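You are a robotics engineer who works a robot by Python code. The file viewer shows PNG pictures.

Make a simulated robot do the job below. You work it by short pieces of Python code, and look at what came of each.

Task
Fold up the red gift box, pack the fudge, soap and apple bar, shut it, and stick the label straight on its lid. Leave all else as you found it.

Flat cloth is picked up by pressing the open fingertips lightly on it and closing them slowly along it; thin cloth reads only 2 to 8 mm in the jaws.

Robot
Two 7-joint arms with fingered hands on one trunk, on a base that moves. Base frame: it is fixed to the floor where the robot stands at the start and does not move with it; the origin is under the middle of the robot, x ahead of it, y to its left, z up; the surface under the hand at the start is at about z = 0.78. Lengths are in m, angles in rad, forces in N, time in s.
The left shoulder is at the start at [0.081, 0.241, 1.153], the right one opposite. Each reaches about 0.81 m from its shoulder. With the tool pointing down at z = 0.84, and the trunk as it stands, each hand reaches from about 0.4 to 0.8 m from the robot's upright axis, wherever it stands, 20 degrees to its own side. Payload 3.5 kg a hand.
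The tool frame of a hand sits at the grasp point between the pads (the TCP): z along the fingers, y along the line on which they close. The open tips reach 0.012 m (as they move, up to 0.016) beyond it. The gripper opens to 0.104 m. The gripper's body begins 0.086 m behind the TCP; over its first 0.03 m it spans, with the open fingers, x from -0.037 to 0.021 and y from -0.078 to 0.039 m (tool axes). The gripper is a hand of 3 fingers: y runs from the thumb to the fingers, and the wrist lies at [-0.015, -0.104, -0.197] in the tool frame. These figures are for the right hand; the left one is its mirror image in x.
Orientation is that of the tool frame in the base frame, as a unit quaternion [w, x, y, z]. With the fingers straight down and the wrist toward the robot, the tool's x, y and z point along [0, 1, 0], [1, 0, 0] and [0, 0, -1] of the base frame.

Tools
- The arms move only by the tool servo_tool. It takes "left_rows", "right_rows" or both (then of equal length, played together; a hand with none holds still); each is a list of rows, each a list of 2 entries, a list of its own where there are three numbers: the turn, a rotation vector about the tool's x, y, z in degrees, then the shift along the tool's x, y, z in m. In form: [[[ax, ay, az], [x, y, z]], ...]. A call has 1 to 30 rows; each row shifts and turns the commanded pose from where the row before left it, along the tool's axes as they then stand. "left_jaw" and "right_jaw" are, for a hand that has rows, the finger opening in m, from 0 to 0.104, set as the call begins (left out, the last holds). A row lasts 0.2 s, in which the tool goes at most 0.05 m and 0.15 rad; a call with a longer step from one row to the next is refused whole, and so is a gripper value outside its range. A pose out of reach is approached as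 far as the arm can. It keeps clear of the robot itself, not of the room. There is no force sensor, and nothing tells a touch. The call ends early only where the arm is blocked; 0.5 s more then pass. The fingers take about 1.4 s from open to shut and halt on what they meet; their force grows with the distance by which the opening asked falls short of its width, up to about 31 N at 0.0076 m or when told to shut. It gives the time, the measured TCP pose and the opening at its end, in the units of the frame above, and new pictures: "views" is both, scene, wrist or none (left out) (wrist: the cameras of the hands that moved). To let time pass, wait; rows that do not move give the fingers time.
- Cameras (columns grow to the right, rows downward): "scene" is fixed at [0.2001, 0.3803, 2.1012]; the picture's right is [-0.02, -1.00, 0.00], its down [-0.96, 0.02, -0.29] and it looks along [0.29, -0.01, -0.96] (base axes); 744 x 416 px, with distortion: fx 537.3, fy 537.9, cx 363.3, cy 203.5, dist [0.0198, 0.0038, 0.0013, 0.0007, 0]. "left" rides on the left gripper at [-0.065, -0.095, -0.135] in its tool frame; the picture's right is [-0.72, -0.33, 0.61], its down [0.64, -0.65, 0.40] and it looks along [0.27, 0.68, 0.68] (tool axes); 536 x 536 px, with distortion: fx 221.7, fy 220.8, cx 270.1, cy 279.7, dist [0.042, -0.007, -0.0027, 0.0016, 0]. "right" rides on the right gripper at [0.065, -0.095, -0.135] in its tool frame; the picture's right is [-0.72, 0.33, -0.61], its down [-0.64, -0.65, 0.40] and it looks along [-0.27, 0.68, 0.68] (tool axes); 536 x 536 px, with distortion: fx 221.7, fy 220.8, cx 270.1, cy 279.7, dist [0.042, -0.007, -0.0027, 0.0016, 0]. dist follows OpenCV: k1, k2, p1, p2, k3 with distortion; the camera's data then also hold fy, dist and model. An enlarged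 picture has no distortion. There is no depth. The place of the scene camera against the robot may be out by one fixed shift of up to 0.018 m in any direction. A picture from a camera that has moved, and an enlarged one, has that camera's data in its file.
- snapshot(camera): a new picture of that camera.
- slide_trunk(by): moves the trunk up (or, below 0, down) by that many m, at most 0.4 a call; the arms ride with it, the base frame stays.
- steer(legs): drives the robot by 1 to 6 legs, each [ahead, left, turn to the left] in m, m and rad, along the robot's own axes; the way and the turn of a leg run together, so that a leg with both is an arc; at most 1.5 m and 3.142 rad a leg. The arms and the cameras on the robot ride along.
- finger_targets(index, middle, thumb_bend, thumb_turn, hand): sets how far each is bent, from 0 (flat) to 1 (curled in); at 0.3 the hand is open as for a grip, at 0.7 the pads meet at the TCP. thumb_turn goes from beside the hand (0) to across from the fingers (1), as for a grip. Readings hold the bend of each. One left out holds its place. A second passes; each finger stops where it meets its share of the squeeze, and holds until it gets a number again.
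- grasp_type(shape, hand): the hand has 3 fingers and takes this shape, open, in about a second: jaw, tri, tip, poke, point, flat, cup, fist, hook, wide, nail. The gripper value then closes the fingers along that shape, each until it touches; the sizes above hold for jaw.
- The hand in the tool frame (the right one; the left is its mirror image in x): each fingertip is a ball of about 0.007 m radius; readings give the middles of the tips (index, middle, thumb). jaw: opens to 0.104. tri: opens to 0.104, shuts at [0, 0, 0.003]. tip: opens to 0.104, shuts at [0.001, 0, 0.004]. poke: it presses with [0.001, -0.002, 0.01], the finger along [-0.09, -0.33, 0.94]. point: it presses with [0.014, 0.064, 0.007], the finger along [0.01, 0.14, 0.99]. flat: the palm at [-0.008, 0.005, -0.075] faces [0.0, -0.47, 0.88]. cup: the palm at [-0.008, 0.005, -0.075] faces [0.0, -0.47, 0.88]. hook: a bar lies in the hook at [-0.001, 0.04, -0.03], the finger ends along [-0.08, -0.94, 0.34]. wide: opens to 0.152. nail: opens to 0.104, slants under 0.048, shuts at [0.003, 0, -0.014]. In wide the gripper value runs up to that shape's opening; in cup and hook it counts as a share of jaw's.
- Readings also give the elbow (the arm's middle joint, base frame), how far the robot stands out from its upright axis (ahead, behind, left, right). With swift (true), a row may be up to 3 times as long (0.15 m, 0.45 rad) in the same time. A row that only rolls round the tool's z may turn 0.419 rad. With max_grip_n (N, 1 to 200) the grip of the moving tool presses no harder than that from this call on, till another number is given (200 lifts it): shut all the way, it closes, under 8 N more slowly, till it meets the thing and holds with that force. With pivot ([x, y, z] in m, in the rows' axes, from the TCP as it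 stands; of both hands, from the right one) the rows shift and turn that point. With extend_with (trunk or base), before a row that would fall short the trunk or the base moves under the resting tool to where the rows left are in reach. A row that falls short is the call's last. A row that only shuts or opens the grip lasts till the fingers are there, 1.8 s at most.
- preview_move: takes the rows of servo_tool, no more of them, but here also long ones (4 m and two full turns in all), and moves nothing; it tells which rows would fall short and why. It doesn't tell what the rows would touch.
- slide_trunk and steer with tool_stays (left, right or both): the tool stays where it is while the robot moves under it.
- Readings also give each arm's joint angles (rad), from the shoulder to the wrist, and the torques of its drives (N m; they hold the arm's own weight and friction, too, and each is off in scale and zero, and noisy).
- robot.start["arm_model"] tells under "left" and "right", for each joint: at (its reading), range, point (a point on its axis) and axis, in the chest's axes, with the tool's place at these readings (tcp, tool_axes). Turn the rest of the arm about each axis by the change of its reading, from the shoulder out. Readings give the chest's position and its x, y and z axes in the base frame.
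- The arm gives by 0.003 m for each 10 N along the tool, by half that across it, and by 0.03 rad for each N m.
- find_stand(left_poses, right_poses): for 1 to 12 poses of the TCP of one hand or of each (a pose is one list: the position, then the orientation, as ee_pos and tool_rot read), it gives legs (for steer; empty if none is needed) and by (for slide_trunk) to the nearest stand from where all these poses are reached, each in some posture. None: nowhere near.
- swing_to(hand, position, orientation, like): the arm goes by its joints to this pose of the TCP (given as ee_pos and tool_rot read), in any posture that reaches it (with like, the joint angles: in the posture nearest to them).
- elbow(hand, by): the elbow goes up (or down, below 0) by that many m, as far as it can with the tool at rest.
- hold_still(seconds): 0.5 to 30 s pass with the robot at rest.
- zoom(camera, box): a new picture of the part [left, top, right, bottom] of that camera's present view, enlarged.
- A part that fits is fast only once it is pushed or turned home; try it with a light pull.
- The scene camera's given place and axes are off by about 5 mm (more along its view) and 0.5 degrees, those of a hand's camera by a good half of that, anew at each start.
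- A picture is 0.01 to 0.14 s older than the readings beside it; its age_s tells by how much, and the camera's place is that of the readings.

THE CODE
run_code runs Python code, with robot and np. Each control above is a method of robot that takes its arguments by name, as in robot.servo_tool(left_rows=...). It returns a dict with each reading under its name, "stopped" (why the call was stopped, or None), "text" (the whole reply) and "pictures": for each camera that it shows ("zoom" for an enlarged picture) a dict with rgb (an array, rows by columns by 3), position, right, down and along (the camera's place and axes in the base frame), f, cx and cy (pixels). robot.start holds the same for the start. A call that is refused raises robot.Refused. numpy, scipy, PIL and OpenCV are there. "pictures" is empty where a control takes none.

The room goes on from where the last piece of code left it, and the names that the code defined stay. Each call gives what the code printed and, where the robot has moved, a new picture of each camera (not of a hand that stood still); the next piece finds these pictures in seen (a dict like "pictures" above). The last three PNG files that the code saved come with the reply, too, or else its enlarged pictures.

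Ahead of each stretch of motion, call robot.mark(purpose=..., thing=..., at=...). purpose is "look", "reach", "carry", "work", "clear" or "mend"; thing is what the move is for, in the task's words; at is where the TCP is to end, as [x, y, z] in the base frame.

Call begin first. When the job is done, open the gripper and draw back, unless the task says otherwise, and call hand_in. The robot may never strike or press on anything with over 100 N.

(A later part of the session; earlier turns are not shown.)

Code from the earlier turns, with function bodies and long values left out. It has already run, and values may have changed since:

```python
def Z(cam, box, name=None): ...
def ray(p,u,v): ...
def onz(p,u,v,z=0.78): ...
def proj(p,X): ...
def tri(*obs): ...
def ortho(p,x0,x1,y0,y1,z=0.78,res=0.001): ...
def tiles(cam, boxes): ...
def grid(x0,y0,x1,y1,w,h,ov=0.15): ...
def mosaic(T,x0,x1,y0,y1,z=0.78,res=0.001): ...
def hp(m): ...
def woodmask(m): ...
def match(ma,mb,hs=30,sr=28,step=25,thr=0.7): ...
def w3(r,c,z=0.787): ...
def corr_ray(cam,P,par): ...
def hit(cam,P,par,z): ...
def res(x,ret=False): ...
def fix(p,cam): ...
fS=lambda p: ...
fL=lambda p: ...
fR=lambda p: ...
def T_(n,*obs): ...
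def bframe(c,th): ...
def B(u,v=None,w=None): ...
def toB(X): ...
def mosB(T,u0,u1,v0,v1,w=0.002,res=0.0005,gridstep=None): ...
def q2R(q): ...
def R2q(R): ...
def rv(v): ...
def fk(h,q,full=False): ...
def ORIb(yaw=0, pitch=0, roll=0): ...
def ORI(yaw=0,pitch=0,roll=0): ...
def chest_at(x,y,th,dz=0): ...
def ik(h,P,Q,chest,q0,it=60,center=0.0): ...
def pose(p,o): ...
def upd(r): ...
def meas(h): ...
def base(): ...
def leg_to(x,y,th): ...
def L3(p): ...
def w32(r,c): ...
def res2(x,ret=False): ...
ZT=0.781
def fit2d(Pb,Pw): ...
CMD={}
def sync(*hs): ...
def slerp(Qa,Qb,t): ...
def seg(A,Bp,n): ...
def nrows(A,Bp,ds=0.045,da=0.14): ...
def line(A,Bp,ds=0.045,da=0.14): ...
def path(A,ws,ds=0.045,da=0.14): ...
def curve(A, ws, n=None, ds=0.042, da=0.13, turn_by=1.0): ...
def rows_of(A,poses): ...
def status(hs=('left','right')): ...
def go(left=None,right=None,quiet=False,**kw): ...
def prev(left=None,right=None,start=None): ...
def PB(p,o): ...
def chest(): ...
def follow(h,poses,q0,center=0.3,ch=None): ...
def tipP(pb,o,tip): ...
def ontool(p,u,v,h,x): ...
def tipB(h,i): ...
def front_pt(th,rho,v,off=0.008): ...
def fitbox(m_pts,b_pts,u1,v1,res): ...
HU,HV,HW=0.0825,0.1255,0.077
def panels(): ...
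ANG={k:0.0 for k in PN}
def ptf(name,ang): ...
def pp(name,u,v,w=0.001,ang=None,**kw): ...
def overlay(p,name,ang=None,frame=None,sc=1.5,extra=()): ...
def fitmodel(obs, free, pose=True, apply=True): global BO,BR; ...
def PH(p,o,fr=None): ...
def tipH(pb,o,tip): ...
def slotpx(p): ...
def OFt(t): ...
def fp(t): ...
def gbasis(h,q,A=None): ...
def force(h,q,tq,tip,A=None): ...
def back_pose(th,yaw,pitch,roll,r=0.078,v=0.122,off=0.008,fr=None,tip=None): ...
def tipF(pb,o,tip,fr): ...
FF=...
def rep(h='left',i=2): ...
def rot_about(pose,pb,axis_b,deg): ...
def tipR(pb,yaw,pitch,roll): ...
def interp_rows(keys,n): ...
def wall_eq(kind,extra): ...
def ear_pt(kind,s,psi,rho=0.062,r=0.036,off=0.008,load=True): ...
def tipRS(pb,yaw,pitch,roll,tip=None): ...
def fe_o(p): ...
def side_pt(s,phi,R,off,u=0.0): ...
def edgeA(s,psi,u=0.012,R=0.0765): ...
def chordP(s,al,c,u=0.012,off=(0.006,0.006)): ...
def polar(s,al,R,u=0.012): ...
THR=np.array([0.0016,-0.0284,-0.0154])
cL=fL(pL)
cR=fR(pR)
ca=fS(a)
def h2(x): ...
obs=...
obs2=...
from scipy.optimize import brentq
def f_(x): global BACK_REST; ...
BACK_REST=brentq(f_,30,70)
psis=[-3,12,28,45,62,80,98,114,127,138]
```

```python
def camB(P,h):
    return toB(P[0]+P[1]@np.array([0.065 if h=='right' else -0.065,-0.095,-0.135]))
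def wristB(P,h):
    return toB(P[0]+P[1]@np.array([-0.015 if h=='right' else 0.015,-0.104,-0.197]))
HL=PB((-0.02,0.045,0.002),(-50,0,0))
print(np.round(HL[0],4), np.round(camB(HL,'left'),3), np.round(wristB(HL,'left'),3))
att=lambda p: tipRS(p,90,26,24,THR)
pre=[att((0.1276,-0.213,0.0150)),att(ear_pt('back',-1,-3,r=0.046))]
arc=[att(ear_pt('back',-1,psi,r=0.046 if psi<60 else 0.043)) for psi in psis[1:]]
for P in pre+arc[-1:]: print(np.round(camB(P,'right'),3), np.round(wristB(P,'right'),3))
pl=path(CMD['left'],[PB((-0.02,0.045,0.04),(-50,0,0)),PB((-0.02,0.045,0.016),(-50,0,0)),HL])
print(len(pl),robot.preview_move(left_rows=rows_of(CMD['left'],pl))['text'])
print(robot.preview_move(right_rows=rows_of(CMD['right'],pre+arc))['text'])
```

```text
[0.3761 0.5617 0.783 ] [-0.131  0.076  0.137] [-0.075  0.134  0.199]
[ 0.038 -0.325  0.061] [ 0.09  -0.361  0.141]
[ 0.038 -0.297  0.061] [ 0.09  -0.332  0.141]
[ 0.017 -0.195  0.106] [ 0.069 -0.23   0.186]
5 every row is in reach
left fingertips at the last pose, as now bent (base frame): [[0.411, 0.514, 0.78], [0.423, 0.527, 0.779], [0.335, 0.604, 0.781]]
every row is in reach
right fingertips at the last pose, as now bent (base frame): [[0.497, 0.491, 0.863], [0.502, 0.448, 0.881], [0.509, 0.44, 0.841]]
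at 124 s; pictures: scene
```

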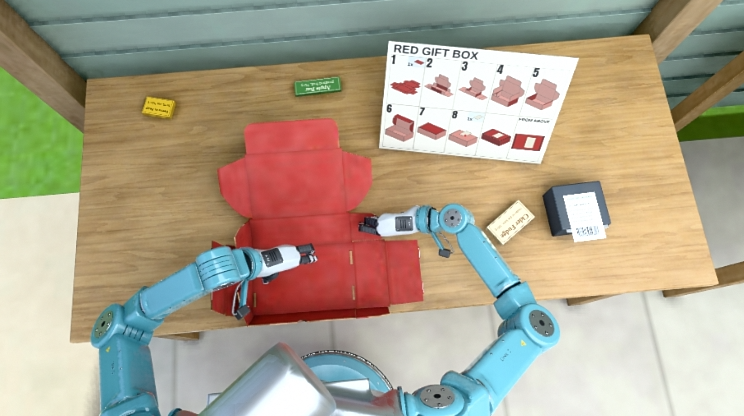

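```python
robot.mark(purpose='reach',thing='red gift box',at=list(HL[0]))
pl=path(CMD['left'],[PB((-0.02,0.045,0.035),(-50,0,0)),PB((-0.02,0.045,0.015),(-50,0,0)),PB((-0.02,0.045,0.007),(-50,0,0)),HL])
pr=seg(CMD['right'],pre[0],len(pl))
r=go(left=pl,right=pr,left_jaw=0.08)
print(FF('left'),FF('right'))
for i in range(3): print(np.round(tipB('left',i),4),np.round(tipB('right',i),4))
```

```text
left B [-0.02    0.0419  0.0119] err [-0.     -0.0031  0.0099] rot 0.7 grip 0.0766 jaw q [0.611, 0.56, -0.99, 2.229, 0.506, -1.29, 0.325] tq [0.17, 4.79, -1.19, -2.42, 0.17, -1.51, -0.15]
right B [ 0.1298 -0.1813  0.0155] err [ 0.0002 -0.0006  0.0011] rot 0.2 grip 0.0421 nail q [0.764, 0.836, -0.841, 1.429, 2.152, -0.932, -1.916] tq [10.52, 5.27, 5.25, 3.61, 0.68, 0.05, 0.08]
[  1.1  -1.2 -22.1] [0.1 0.4 0.3]
[0.0056 0.0025 0.008 ] [ 0.1193 -0.1621  0.0385]
[0.0182 0.0143 0.0089] [ 0.122  -0.2055  0.0565]
[-0.0508  0.0784  0.0096] [ 0.1283 -0.2143  0.0154]
at 126 s; pictures: scene, right, left
```

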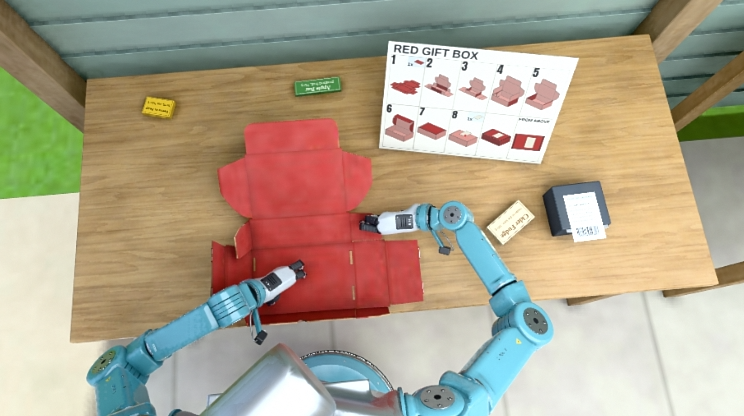

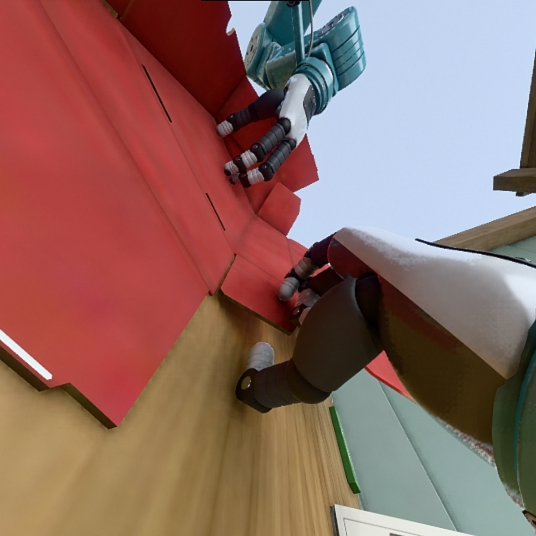

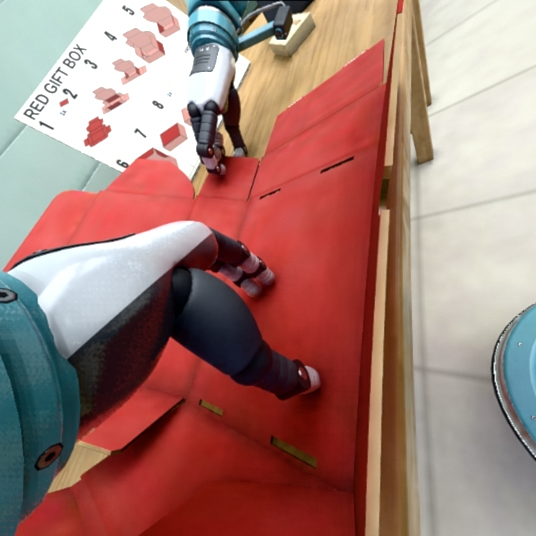

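```python
robot.mark(purpose='work',thing='red gift box, back right ear',at=list(arc[-1][0]))
r=go(right=[pre[1]]+arc)
print(FF('left'),FF('right',THR)); print(np.round(tipB('right',2),4))
a=Z('scene',[260,170,400,300],'a.png')
```

```text
right B [ 0.1085 -0.0501  0.0599] err [-0.0002 -0.0001  0.0002] rot 0.1 grip 0.0421 nail q [0.916, 0.73, -1.056, 1.724, 1.808, -0.648, -1.403] tq [10.29, 2.06, 5.55, 3.25, 0.49, 0.33, 0.01]
[  1.2  -0.7 -24. ] [ 0.2  0.9 -0.6]
[ 0.1061 -0.0829  0.0598]
at 129 s; pictures: scene, right, left, a.png
```

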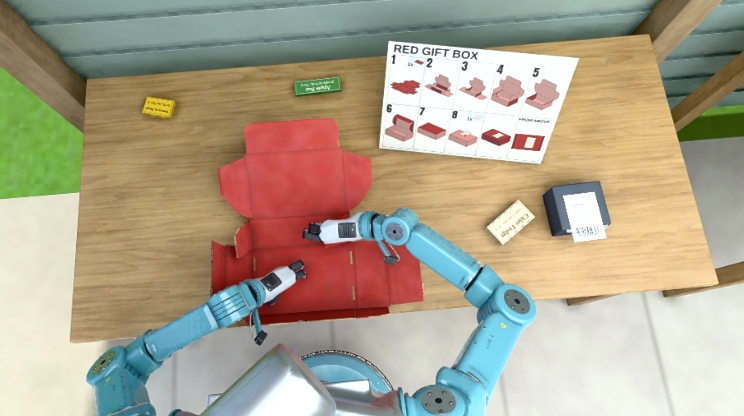

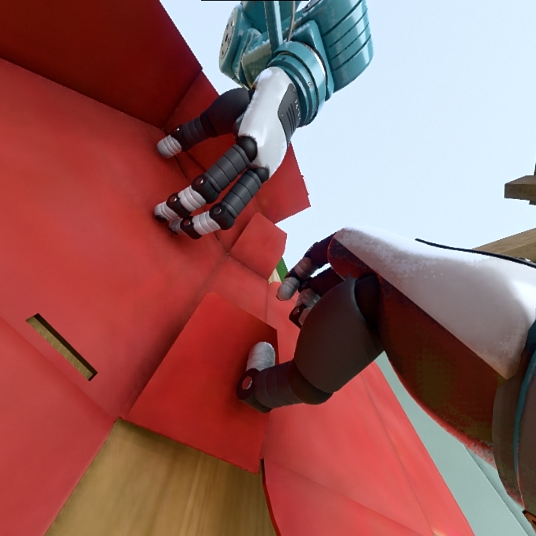

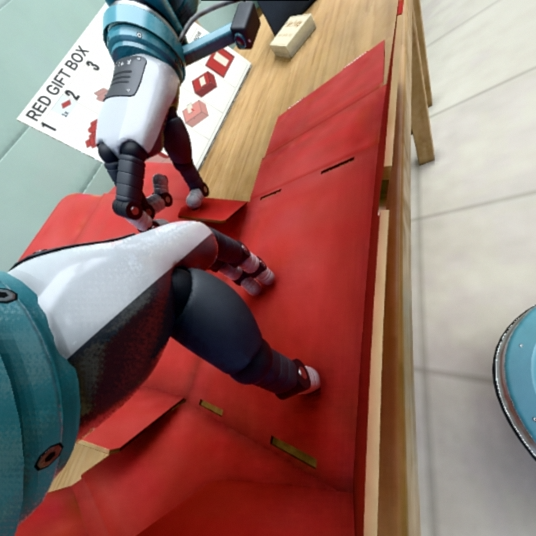

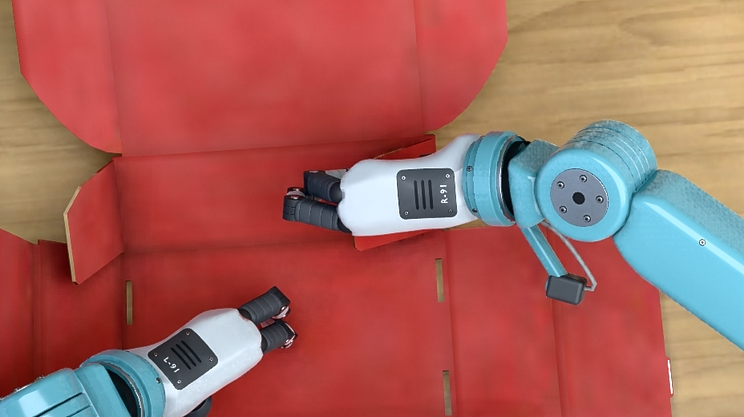

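```python
rel=[att(ear_pt('back',-1,p,r=0.043,load=l)) for p,l in ((122,0.06),(102,0.04),(82,0.015),(62,0))]
for p,l in ((122,0.06),(102,0.04),(82,0.015),(62,0)): print(np.round(ear_pt('back',-1,p,r=0.043,load=l),4))
fp0=ear_pt('front',-1,-4,r=0.042); print(np.round(fp0,4))
ws=[tipRS((0.02,-0.20,0.068),82,28,15,THR),tipRS((-0.075,-0.223,0.047),70,30,4,THR),tipRS((-0.113,-0.215,0.038),65,30,0,THR),tipRS(fp0,65,30,0,THR)]
tr=path(rel[-1],ws)
print(len(tr),robot.preview_move(right_rows=rows_of(CMD['right'],rel+tr))['text'])
fps=[12,28,45,62,80,98,114,128,139]
farc=[tipRS(ear_pt('front',-1,p,r=0.042),65+30*(i+1)/len(fps),30,0,THR) for i,p in enumerate(fps)]
for p in fps: print(p,np.round(ear_pt('front',-1,p,r=0.042),4))
print(robot.preview_move(right_rows=rows_of(CMD['right'],rel+tr+farc))['text'])
```

```text
[ 0.0972 -0.0969  0.0707]
[ 0.0889 -0.1179  0.0764]
[ 0.0873 -0.1396  0.0749]
[ 0.0926 -0.1592  0.0669]
[-0.1096 -0.1843  0.0353]
7 every row is in reach
right fingertips at the last pose, as now bent (base frame): [[0.317, 0.374, 0.844], [0.309, 0.33, 0.856], [0.297, 0.329, 0.816]]
12 [-0.0916 -0.1853  0.0423]
28 [-0.073  -0.1815  0.0475]
45 [-0.0561 -0.1725  0.0512]
62 [-0.045  -0.1592  0.0554]
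80 [-0.0405 -0.1416  0.0607]
98 [-0.0423 -0.1223  0.0647]
114 [-0.0485 -0.1051  0.0658]
128 [-0.0569 -0.0911  0.0642]
139 [-0.0649 -0.0815  0.0613]
every row is in reach
right fingertips at the last pose, as now bent (base frame): [[0.331, 0.483, 0.87], [0.347, 0.44, 0.882], [0.337, 0.433, 0.842]]
at 129 s; pictures: scene
```

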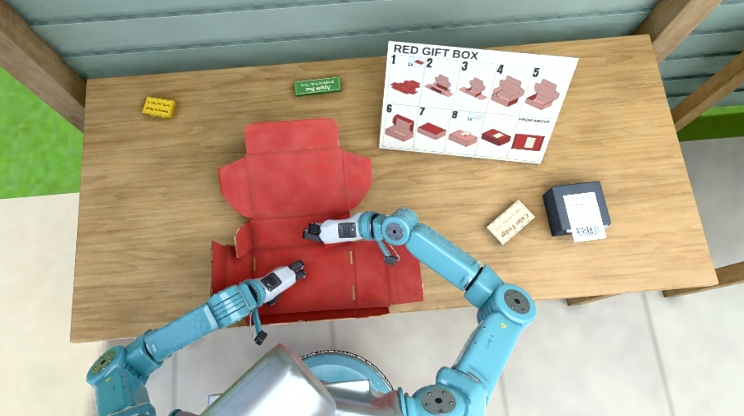

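```python
robot.mark(purpose='reach',thing='red gift box, front right ear',at=list(tr[-1][0]))
r=go(right=rel+tr)
print(FF('left'),FF('right',THR)); print([np.round(tipB('right',i),4) for i in range(3)])
```

```text
right B [-0.0946 -0.1557  0.0367] err [-0.      0.      0.0005] rot 0.3 grip 0.0418 nail q [0.019, 1.372, -0.763, 2.353, 2.688, -0.07, -2.0] tq [2.83, 7.93, 3.52, 4.05, 0.19, -0.49, -0.01]
[  0.9   0.4 -23.2] [-0.6 -1.1  0.9]
[array([-0.0876, -0.1398,  0.0633]), array([-0.0974, -0.1842,  0.0755]), array([-0.1095, -0.1848,  0.036 ])]
at 132 s; pictures: scene, right
```

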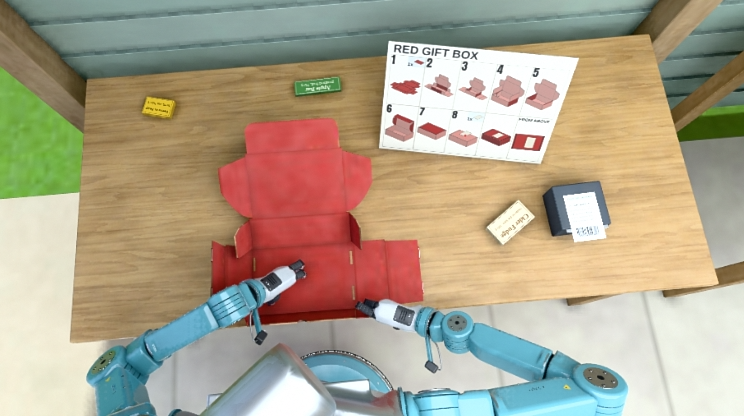

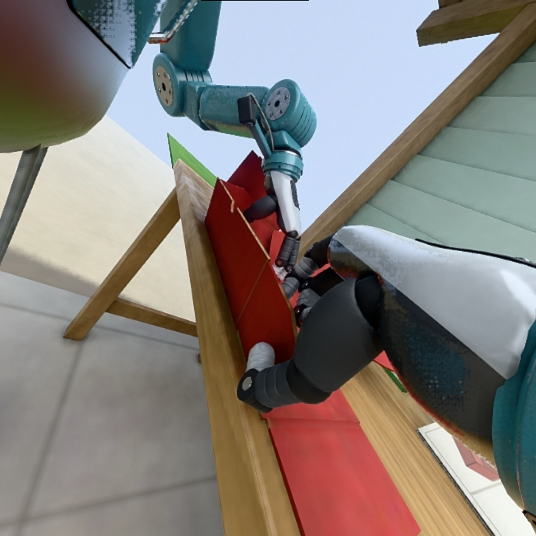

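```python
robot.mark(purpose='work',thing='red gift box, front right ear',at=list(farc[-1][0]))
r=go(right=farc)
print(FF('left'),FF('right',THR)); print([np.round(tipB('right',i),4) for i in range(3)])
a=Z('scene',[260,200,440,340],'a.png')
```

```text
right B [-0.0655 -0.0494  0.0615] err [ 0.0006 -0.0003 -0.0007] rot 0.3 grip 0.0418 nail q [0.906, 0.969, -1.297, 2.126, 1.948, -0.559, -1.131] tq [7.32, 3.03, 4.53, 3.54, 0.56, 0.22, 0.06]
[ -0.    0.9 -22.2] [-0.6  1.3 -0.6]
[array([-0.0675, -0.032 ,  0.0879]), array([-0.0539, -0.0753,  0.1005]), array([-0.0644, -0.0814,  0.0616])]
at 135 s; pictures: scene, right, a.png
```

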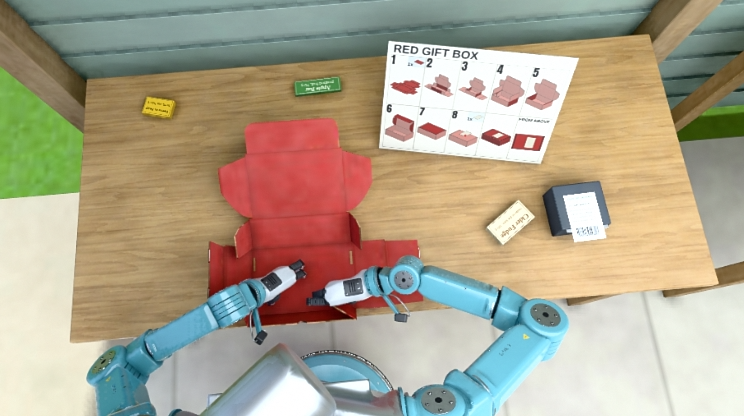

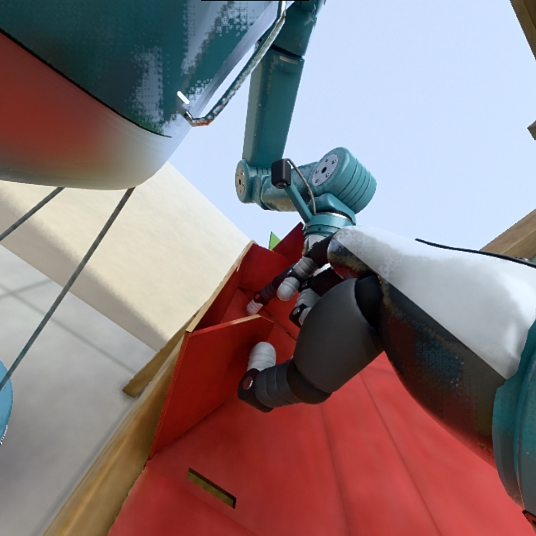

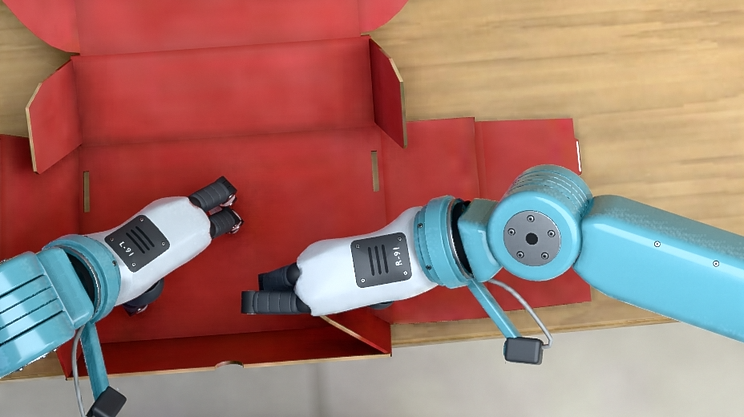

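```python
rel=[tipRS(ear_pt('front',-1,p,r=0.042,load=l),93,30,0,THR) for p,l in ((122,0.06),(102,0.04),(82,0.015),(62,0))]
for p,l in ((122,0.06),(102,0.04),(82,0.015),(62,0)): print(np.round(ear_pt('front',-1,p,r=0.042,load=l),4))
ws=[tipRS((-0.008,-0.178,0.066),91,26,0,THR),tipRS((0.006,-0.25,0.052),90,15,0,THR),tipRS((0.012,-0.299,0.017),90,8,0,THR)]
tr=path(rel[-1],ws)
print(len(tr),robot.preview_move(right_rows=rows_of(CMD['right'],rel+tr))['text'])
robot.mark(purpose='reach',thing='red gift box, right side flap',at=list(tr[-1][0]))
r=go(right=rel+tr)
print(FF('left'),FF('right',THR)); print([np.round(tipB('right',i),4) for i in range(3)])
a=Z('scene',[200,170,440,340],'a.png'); e=Z('right',[170,250,370,450],'e.png')
```

```text
[-0.0511 -0.0969  0.0643]
[-0.0419 -0.1179  0.0643]
[-0.042  -0.1396  0.0623]
[-0.051  -0.1592  0.059 ]
6 every row is in reach
right fingertips at the last pose, as now bent (base frame): [[0.422, 0.276, 0.805], [0.434, 0.24, 0.833], [0.425, 0.219, 0.798]]
right B [ 0.0136 -0.2688  0.0045] err [-0.     -0.0001 -0.0012] rot 0.3 grip 0.0425 nail q [0.895, 1.21, -1.148, 1.756, 2.046, -0.953, -1.408] tq [8.35, 5.94, 5.21, 2.3, 0.57, 0.08, 0.01]
[  0.4   0.2 -23.5] [ 0.4  1.  -0.6]
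[array([ 0.0131, -0.2427,  0.0226]), array([ 0.023 , -0.2792,  0.0506]), array([ 0.0118, -0.3008,  0.0152])]
at 137 s; pictures: scene, right, a.png, e.png
```

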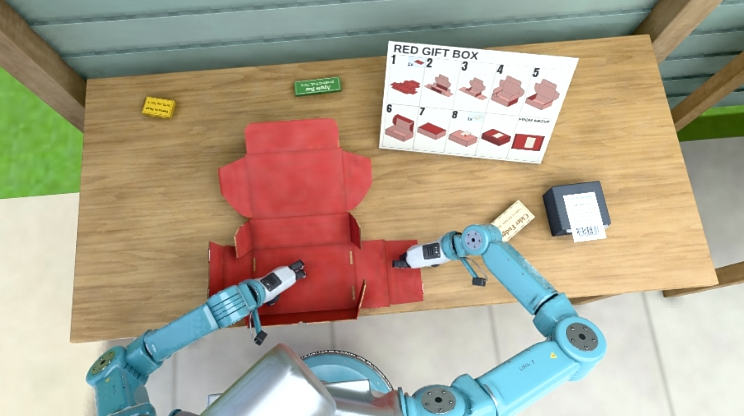

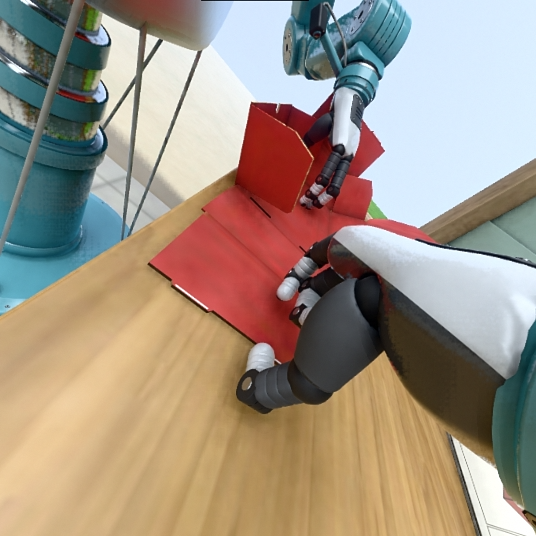

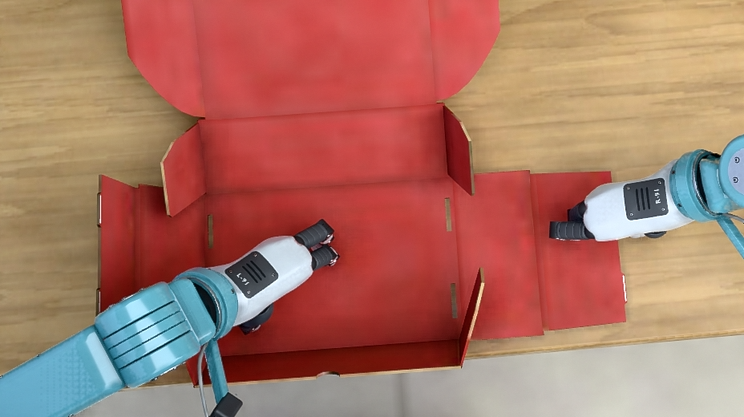

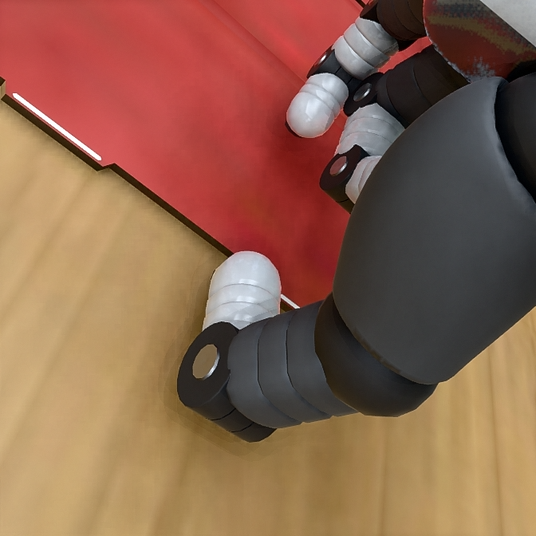

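```python
ca=fS(a); ce=fR(e); cR=fR(seen['right'])
obs=[(ca,210,231,'base',0.0433,0.1198,0.002),(ca,448,214,'base',0.0433,-0.1195,0.002),(ca,454,301,'base',-0.0433,-0.1195,0.002),
(ca,611,171,'inR',0.0757,-0.2868,0.002),(ca,625,321,'inR',-0.0757,-0.2868,0.002),
(cR,148.5,264,'inR',-0.0757,-0.2868,0.001),(ce,118,165,'inR',-0.027,-0.2868,0.001),
(ca,461,366,'front',-0.1595,-0.123,0.001),(ca,194,387,'front',-0.1595,0.123,0.001),(cR,251,103,'front',-0.1595,-0.123,0.001),
(ca,481,268,'feR',-0.0845,-0.2,0.001),(ca,484,284,'feR',-0.142,-0.2,0.001),(cR,288,213,'feR',-0.0845,-0.2,0.001),(cR,313,158,'feR',-0.142,-0.2,0.001),
(ca,472,195,'beR',0.0845,-0.2,0.001),(ca,470,141,'beR',0.1415,-0.2,0.001),(ca,169,215,'beL',0.0845,0.2,0.001),(ca,162,163,'beL',0.1415,0.2,0.001),
(ca,443,103,'back',0.159,-0.123,0.002),(ca,199,120,'back',0.159,0.123,0.002),
(ca,100,175,'inL',0.0757,0.2868,0.001),(ca,139,185,'sideL',0.0825,0.2043,0.002)]
ANG['feR']=70; ANG['beR']=70
fitmodel(obs,['front','feR','beR','beL','back','sideL','inL'],pose=True)
print(ANG)
overlay(ca,'o1.png'); overlay(ce,'o2.png')
print(np.round(toB(onz(ce,118,165,ZT+0.002)),4),np.round(toB(onz(ce,230,250,ZT+0.002)),4),np.round(toB(onz(ce,226,254,ZT)),4))
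```

```text
shift [ 0.0001 -0.0001] turn 0.19 {'front': 66.4, 'feR': 70.7, 'beR': 73.2, 'beL': 72.5, 'back': 31.2, 'sideL': 49.2, 'inL': 18.0} res mm [0.5 1.1 1.8 2.1 1.8 3.2 4.1 0.8 0.9 3.4 2.3 2.3 1.6 3.2 1.  2.1 3.  1.4 0.3 2.2 0.9 1. ]
BO [0.3982 0.5175 0.781 ] heading 2.75
{'base': 0.0, 'front': 66.38506173364381, 'back': 31.18917033806101, 'lid': 0.6088767971042849, 'tuck': 0.0, 'feL': 74, 'beL': 72.463482984121, 'sideL': 49.171156978881804, 'stripL': 14, 'inL': 18.001227827135455, 'dustL': -2.6528815983363567, 'feR': 70.6866794915508, 'beR': 73.19933143288051, 'sideR': 0.0, 'stripR': 0.0, 'inR': 0.0, 'dustR': 0.0}
[-0.0232 -0.2855  0.002 ] [ 0.0148 -0.2857  0.002 ] [ 0.0151 -0.286   0.    ]
at 137 s; pictures: o1.png, o2.png
```

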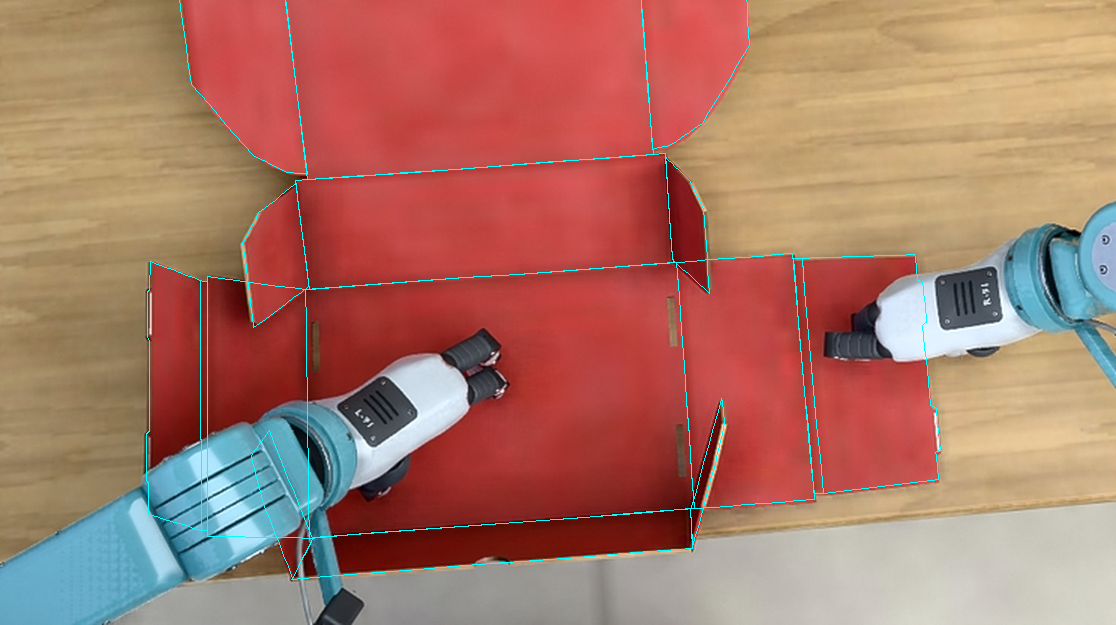

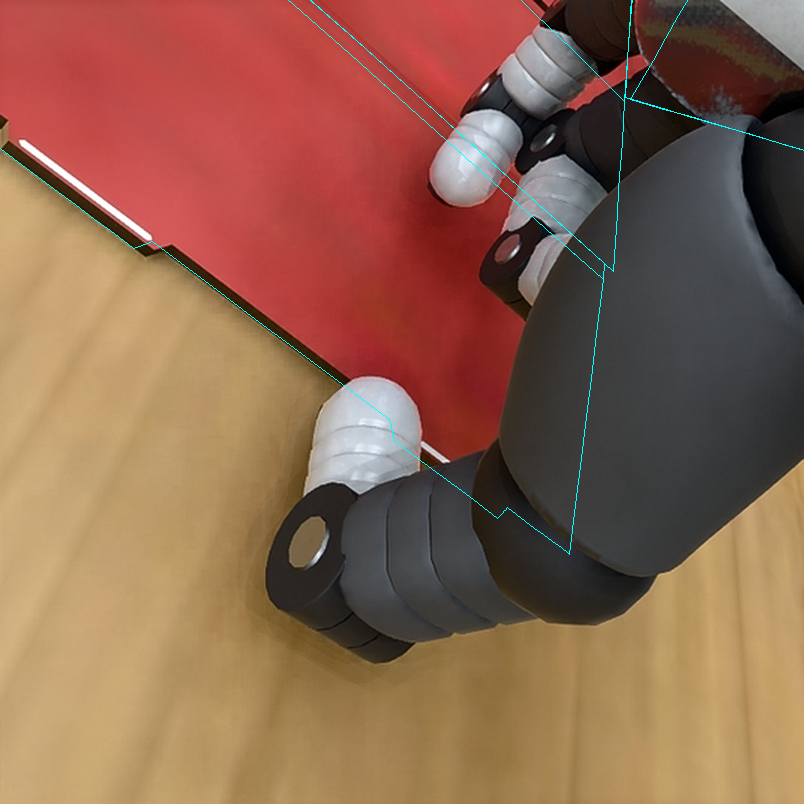

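```python
A8=lambda p: tipRS(p,90,8,0,THR)
ws=[A8((0.010,-0.2965,0.0100)),A8((0.010,-0.2955,0.0068)),A8((0.010,-0.292,0.0066)),A8((0.010,-0.2880,0.0066))]
robot.mark(purpose='reach',thing='red gift box, right side flap',at=list(ws[-1][0]))
r=go(right=ws)
print(FF('left'),FF('right',THR)); print([np.round(tipB('right',i),4) for i in range(3)])
e=Z('right',[170,250,370,450],'e.png')
for p in (3,8,15,24,34,44,54): print(p,np.round(edgeA(-1,p),4))
```

```text
right B [ 0.0135 -0.2598 -0.0026] err [ 0.0019 -0.0021  0.0021] rot 0.4 grip 0.042 nail q [0.89, 1.183, -1.159, 1.758, 2.009, -0.929, -1.382] tq [7.62, 4.39, 4.55, 3.56, 1.04, 0.18, 0.06]
[  3.3  -3.2 -25.7] [-0.2  4.8 -1.9]
[array([ 0.0131, -0.2336,  0.0153]), array([ 0.0227, -0.27  ,  0.0436]), array([ 0.0121, -0.2917,  0.0087])]
3 [ 0.012  -0.2892  0.0105]
8 [ 0.012  -0.2886  0.0171]
15 [ 0.012  -0.2867  0.0263]
24 [ 0.012  -0.2827  0.0376]
34 [ 0.012  -0.2762  0.0493]
44 [ 0.012  -0.2678  0.0596]
54 [ 0.012  -0.2578  0.0684]
at 138 s; pictures: scene, right, left, e.png
```

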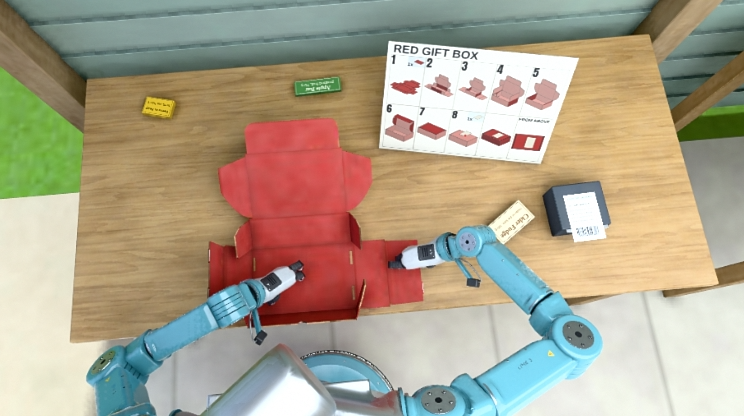

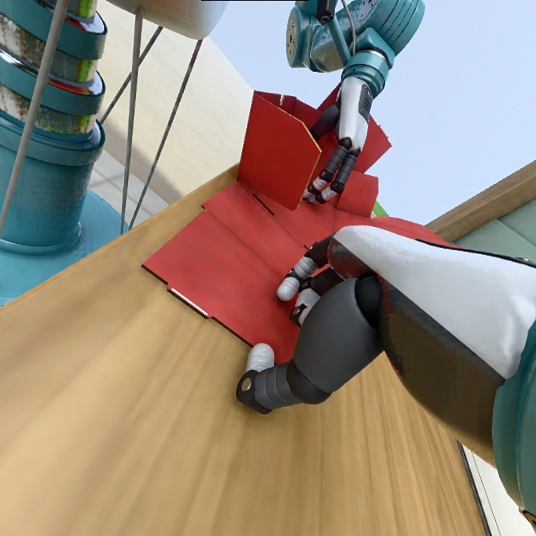

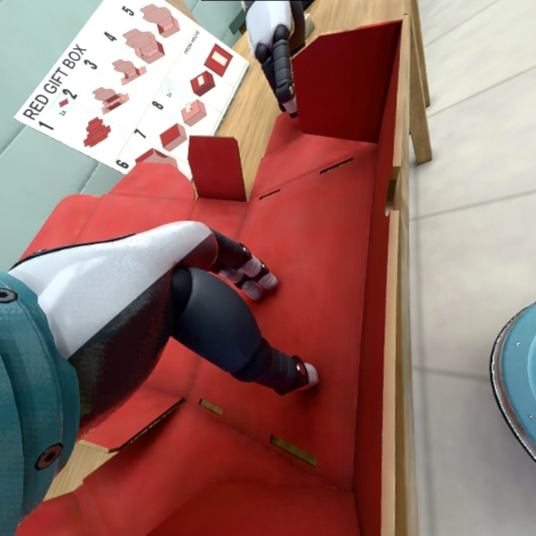

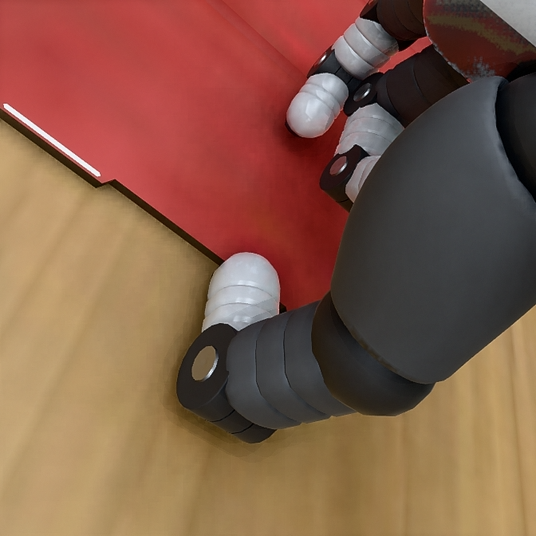

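```python
ws=[A8(edgeA(-1,p,u=0.010,R=0.0745)) for p in (1,3,8,15,24,34,44,54)]
print([np.round(edgeA(-1,p,u=0.010,R=0.0745),4) for p in (1,3,54)])
robot.mark(purpose='work',thing='red gift box, right side flap',at=list(ws[-1][0]))
r=go(right=ws)
print(FF('left'),FF('right',THR)); print([np.round(tipB('right',i),4) for i in range(3)])
```

```text
[array([ 0.01  , -0.2873,  0.0078]), array([ 0.01  , -0.2872,  0.0104]), array([ 0.01  , -0.2566,  0.0668])]
right B [ 0.0129 -0.2298  0.0588] err [ 0.0013 -0.0035  0.0033] rot 0.5 grip 0.0419 nail q [1.026, 1.21, -1.164, 1.922, 1.957, -0.96, -1.147] tq [6.64, 0.97, 4.01, 3.47, 0.78, 0.78, 0.03]
[ -0.5   0.1 -22.5] [ 1.2  8.6 -7.3]
[array([ 0.0126, -0.2035,  0.0767]), array([ 0.0221, -0.2399,  0.105 ]), array([ 0.0103, -0.2603,  0.0705])]
at 141 s; pictures: scene, right
```

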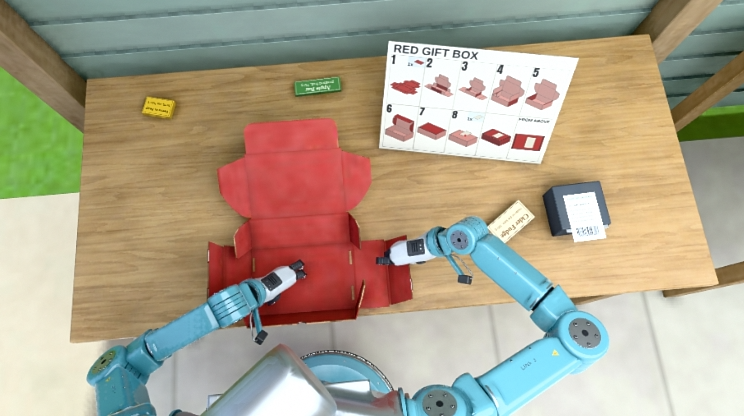

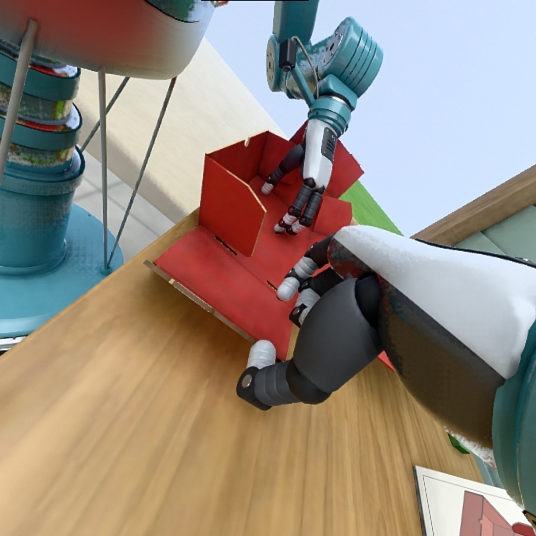

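```python
A_=lambda p,pi: tipRS(p,90,pi,0,THR)
ws=[A_(edgeA(-1,42,u=0.010,R=0.0765),10),A_(edgeA(-1,29,u=0.010,R=0.079),13),A_((0.010,-0.296,0.031),18),A_((0.010,-0.298,0.016),22)]
robot.mark(purpose='reach',thing='red gift box, right side flap',at=list(ws[-1][0]))
r=go(right=ws)
print(FF('left'),FF('right',THR)); print([np.round(tipB('right',i),4) for i in range(3)])
a=Z('scene',[200,170,440,340],'a.png')
for al,R in ((10,0.141),(30,0.141),(60,0.14),(90,0.138),(116,0.135)): print(al,np.round(polar(-1,al,R),4))
```

```text
right B [ 0.0153 -0.2661  0.0134] err [ 0.0037 -0.0002  0.001 ] rot 0.3 grip 0.0416 nail q [0.791, 1.189, -1.072, 1.6, 2.382, -1.037, -1.728] tq [7.86, 7.3, 5.4, 2.52, 0.62, -0.13, 0.05]
[ -0.2   0.4 -22.6] [ 0.2  0.7 -0.4]
[array([ 0.0149, -0.2452,  0.0373]), array([ 0.0248, -0.2875,  0.0555]), array([ 0.0147, -0.2981,  0.0165])]
10 [ 0.012  -0.2644  0.0255]
30 [ 0.012  -0.2476  0.0715]
60 [ 0.012  -0.1955  0.1222]
90 [ 0.012  -0.1255  0.139 ]
116 [ 0.012  -0.0663  0.1223]
at 142 s; pictures: scene, right, a.png
```

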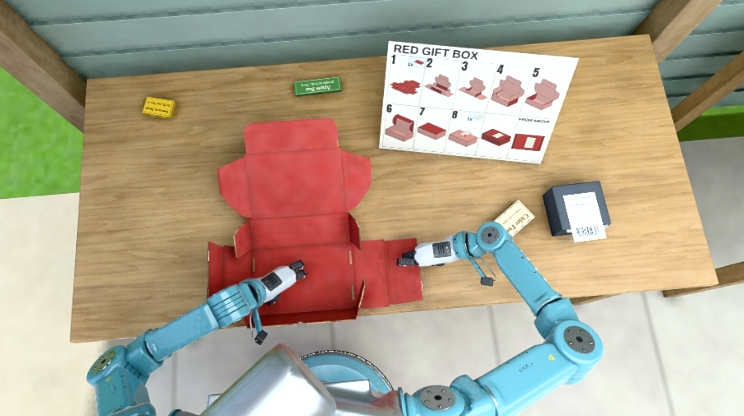

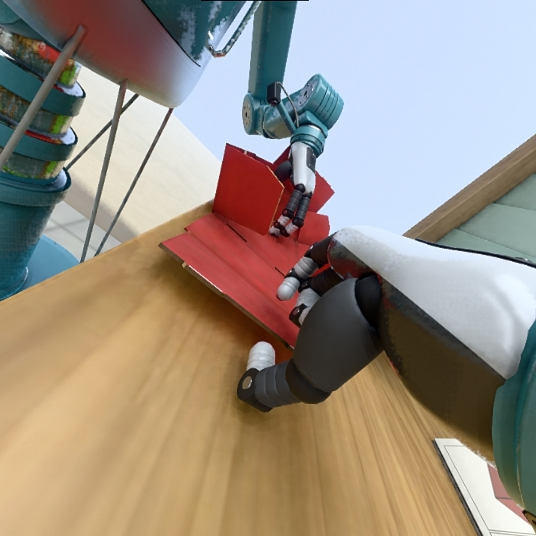

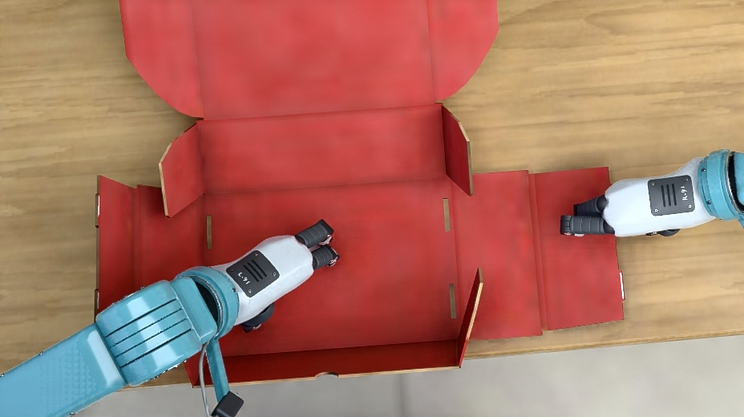

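```python
ca=fS(a); cR=fR(seen['right'])
print(np.round(toB(tri((ca,623,319),(cR,160,244))[0] if isinstance(tri((ca,623,319),(cR,160,244)),tuple) else tri((ca,623,319),(cR,160,244))),4))
als=[(10,0.141),(22,0.141),(36,0.141),(50,0.1405),(64,0.140),(78,0.139),(92,0.138),(104,0.1365),(114,0.135)]
ws=[A_((0.010,-0.284,0.0128),22),A_((0.010,-0.268,0.0128),22)]+[A_(polar(-1,al,R),24+8*i/(len(als)-1)) for i,(al,R) in enumerate(als)]
print(robot.preview_move(right_rows=rows_of(CMD['right'],ws))['text'])
robot.mark(purpose='work',thing='red gift box, right side wall',at=list(ws[-1][0]))
r=go(right=ws)
print(FF('left'),FF('right',THR)); print([np.round(tipB('right',i),4) for i in range(3)])
a=Z('scene',[200,170,440,340],'a.png')
```

```text
[-0.0748 -0.2812  0.022 ]
every row is in reach
right fingertips at the last pose, as now bent (base frame): [[0.412, 0.496, 0.935], [0.424, 0.452, 0.946], [0.414, 0.447, 0.905]]
right B [ 0.014  -0.0399  0.1266] err [ 0.0004 -0.0016  0.0003] rot 0.3 grip 0.0424 nail q [1.077, 0.89, -1.21, 1.995, 2.037, -0.635, -1.002] tq [9.08, 2.58, 5.5, 3.42, 0.54, 0.51, -0.01]
[ -0.1  -0.1 -22.5] [-0.   2.1 -0.5]
[array([ 0.0137, -0.0232,  0.1536]), array([ 0.0235, -0.0679,  0.1647]), array([ 0.0133, -0.072 ,  0.1244])]
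at 145 s; pictures: scene, right, a.png
```

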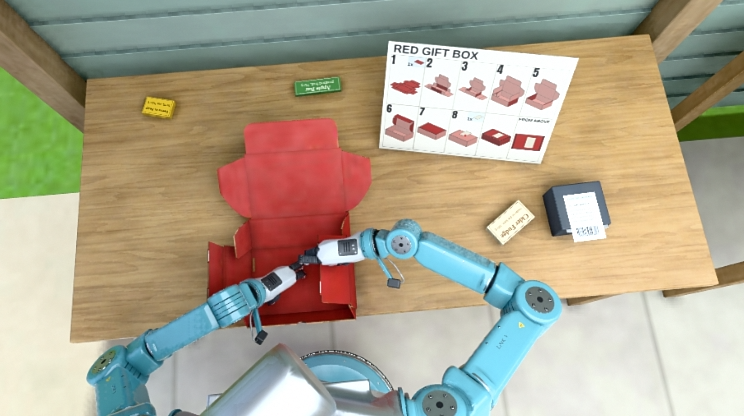

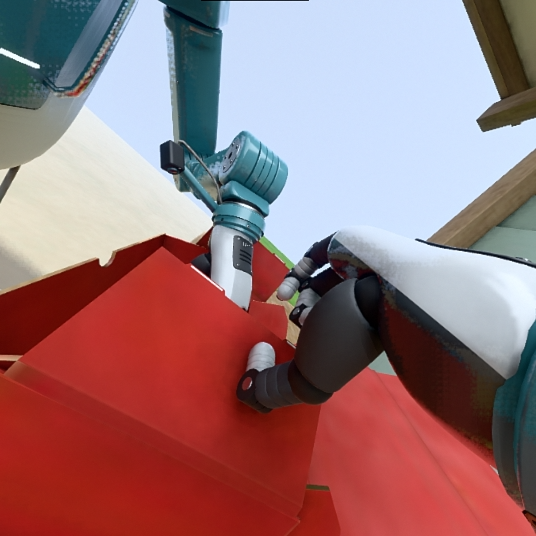

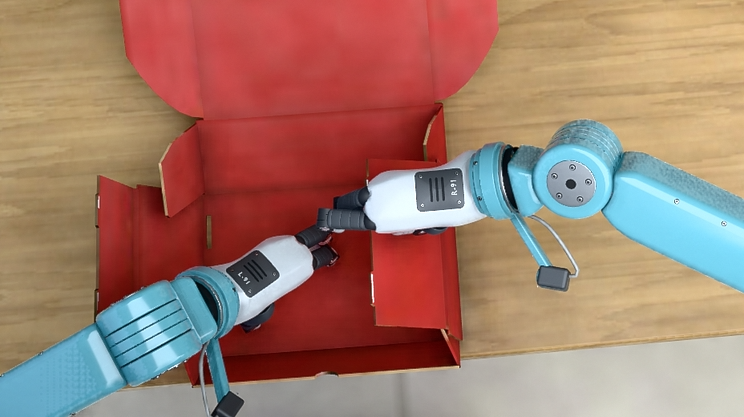

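```python
ws=[A_(polar(-1,100,0.137),29),A_(polar(-1,86,0.141),24),A_(polar(-1,73,0.148),18),A_(polar(-1,66,0.162,u=0.016),12),A_((0.035,-0.185,0.172),6)]
print([np.round(toB(P[0]),3) for P in ws])
robot.mark(purpose='reach',thing='red gift box, back right ear',at=list(ws[-1][0]))
r=go(right=ws)
r=robot.grasp_type(shape='jaw',hand='right'); upd(r)
print(r['text'][:600])
a=Z('scene',[200,170,440,340],'a.png')
```

```text
[array([ 0.014, -0.069,  0.136]), array([ 0.014, -0.103,  0.139]), array([ 0.014, -0.137,  0.137]), array([ 0.018, -0.16 ,  0.14 ]), array([ 0.037, -0.155,  0.16 ])]
right B [ 0.038  -0.1564  0.1604] err [ 0.0014 -0.0013  0.0007] rot 0.1 grip 0.0416 nail q [1.4, 1.031, -1.236, 1.986, 1.904, -1.082, -0.733] tq [9.92, 1.96, 5.92, 1.53, 0.41, 0.46, -0.02]
t: 147.1
left_ee_pos: [0.3768, 0.5583, 0.7943]
left_tool_rot: [0.003, 0.932, 0.364, 0.003]
left_grip_width: 0.0763
left_shape: jaw
left_bend: [0.39, 0.41, 0.41, 0.99]
left_fingertips: [[-0.0062, 0.0461, 0.0047], [0.0102, 0.0453, 0.0026], [0.0014, -0.0465, 0.0035]]
left_joint angles: [0.614, 0.559, -0.99, 2.227, 0.51, -1.295, 0.323]
left_joint torques: [0.31, 4.72, -1.51, -2.99, 0.34, -1.9, -0.19]
left_elbow: [0.1893, 0.8858, 0.9166]
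right_ee_pos: [0.4434, 0.3632, 0.9413]
right_tool_rot: [-0.002, -0.025, 0.998, 0.053]
right_grip_width: 0.095
right_shape: jaw
right_bend: [0.33, 0.36, 0.33, 1.0]
at 147 s; pictures: scene, right, a.png
```

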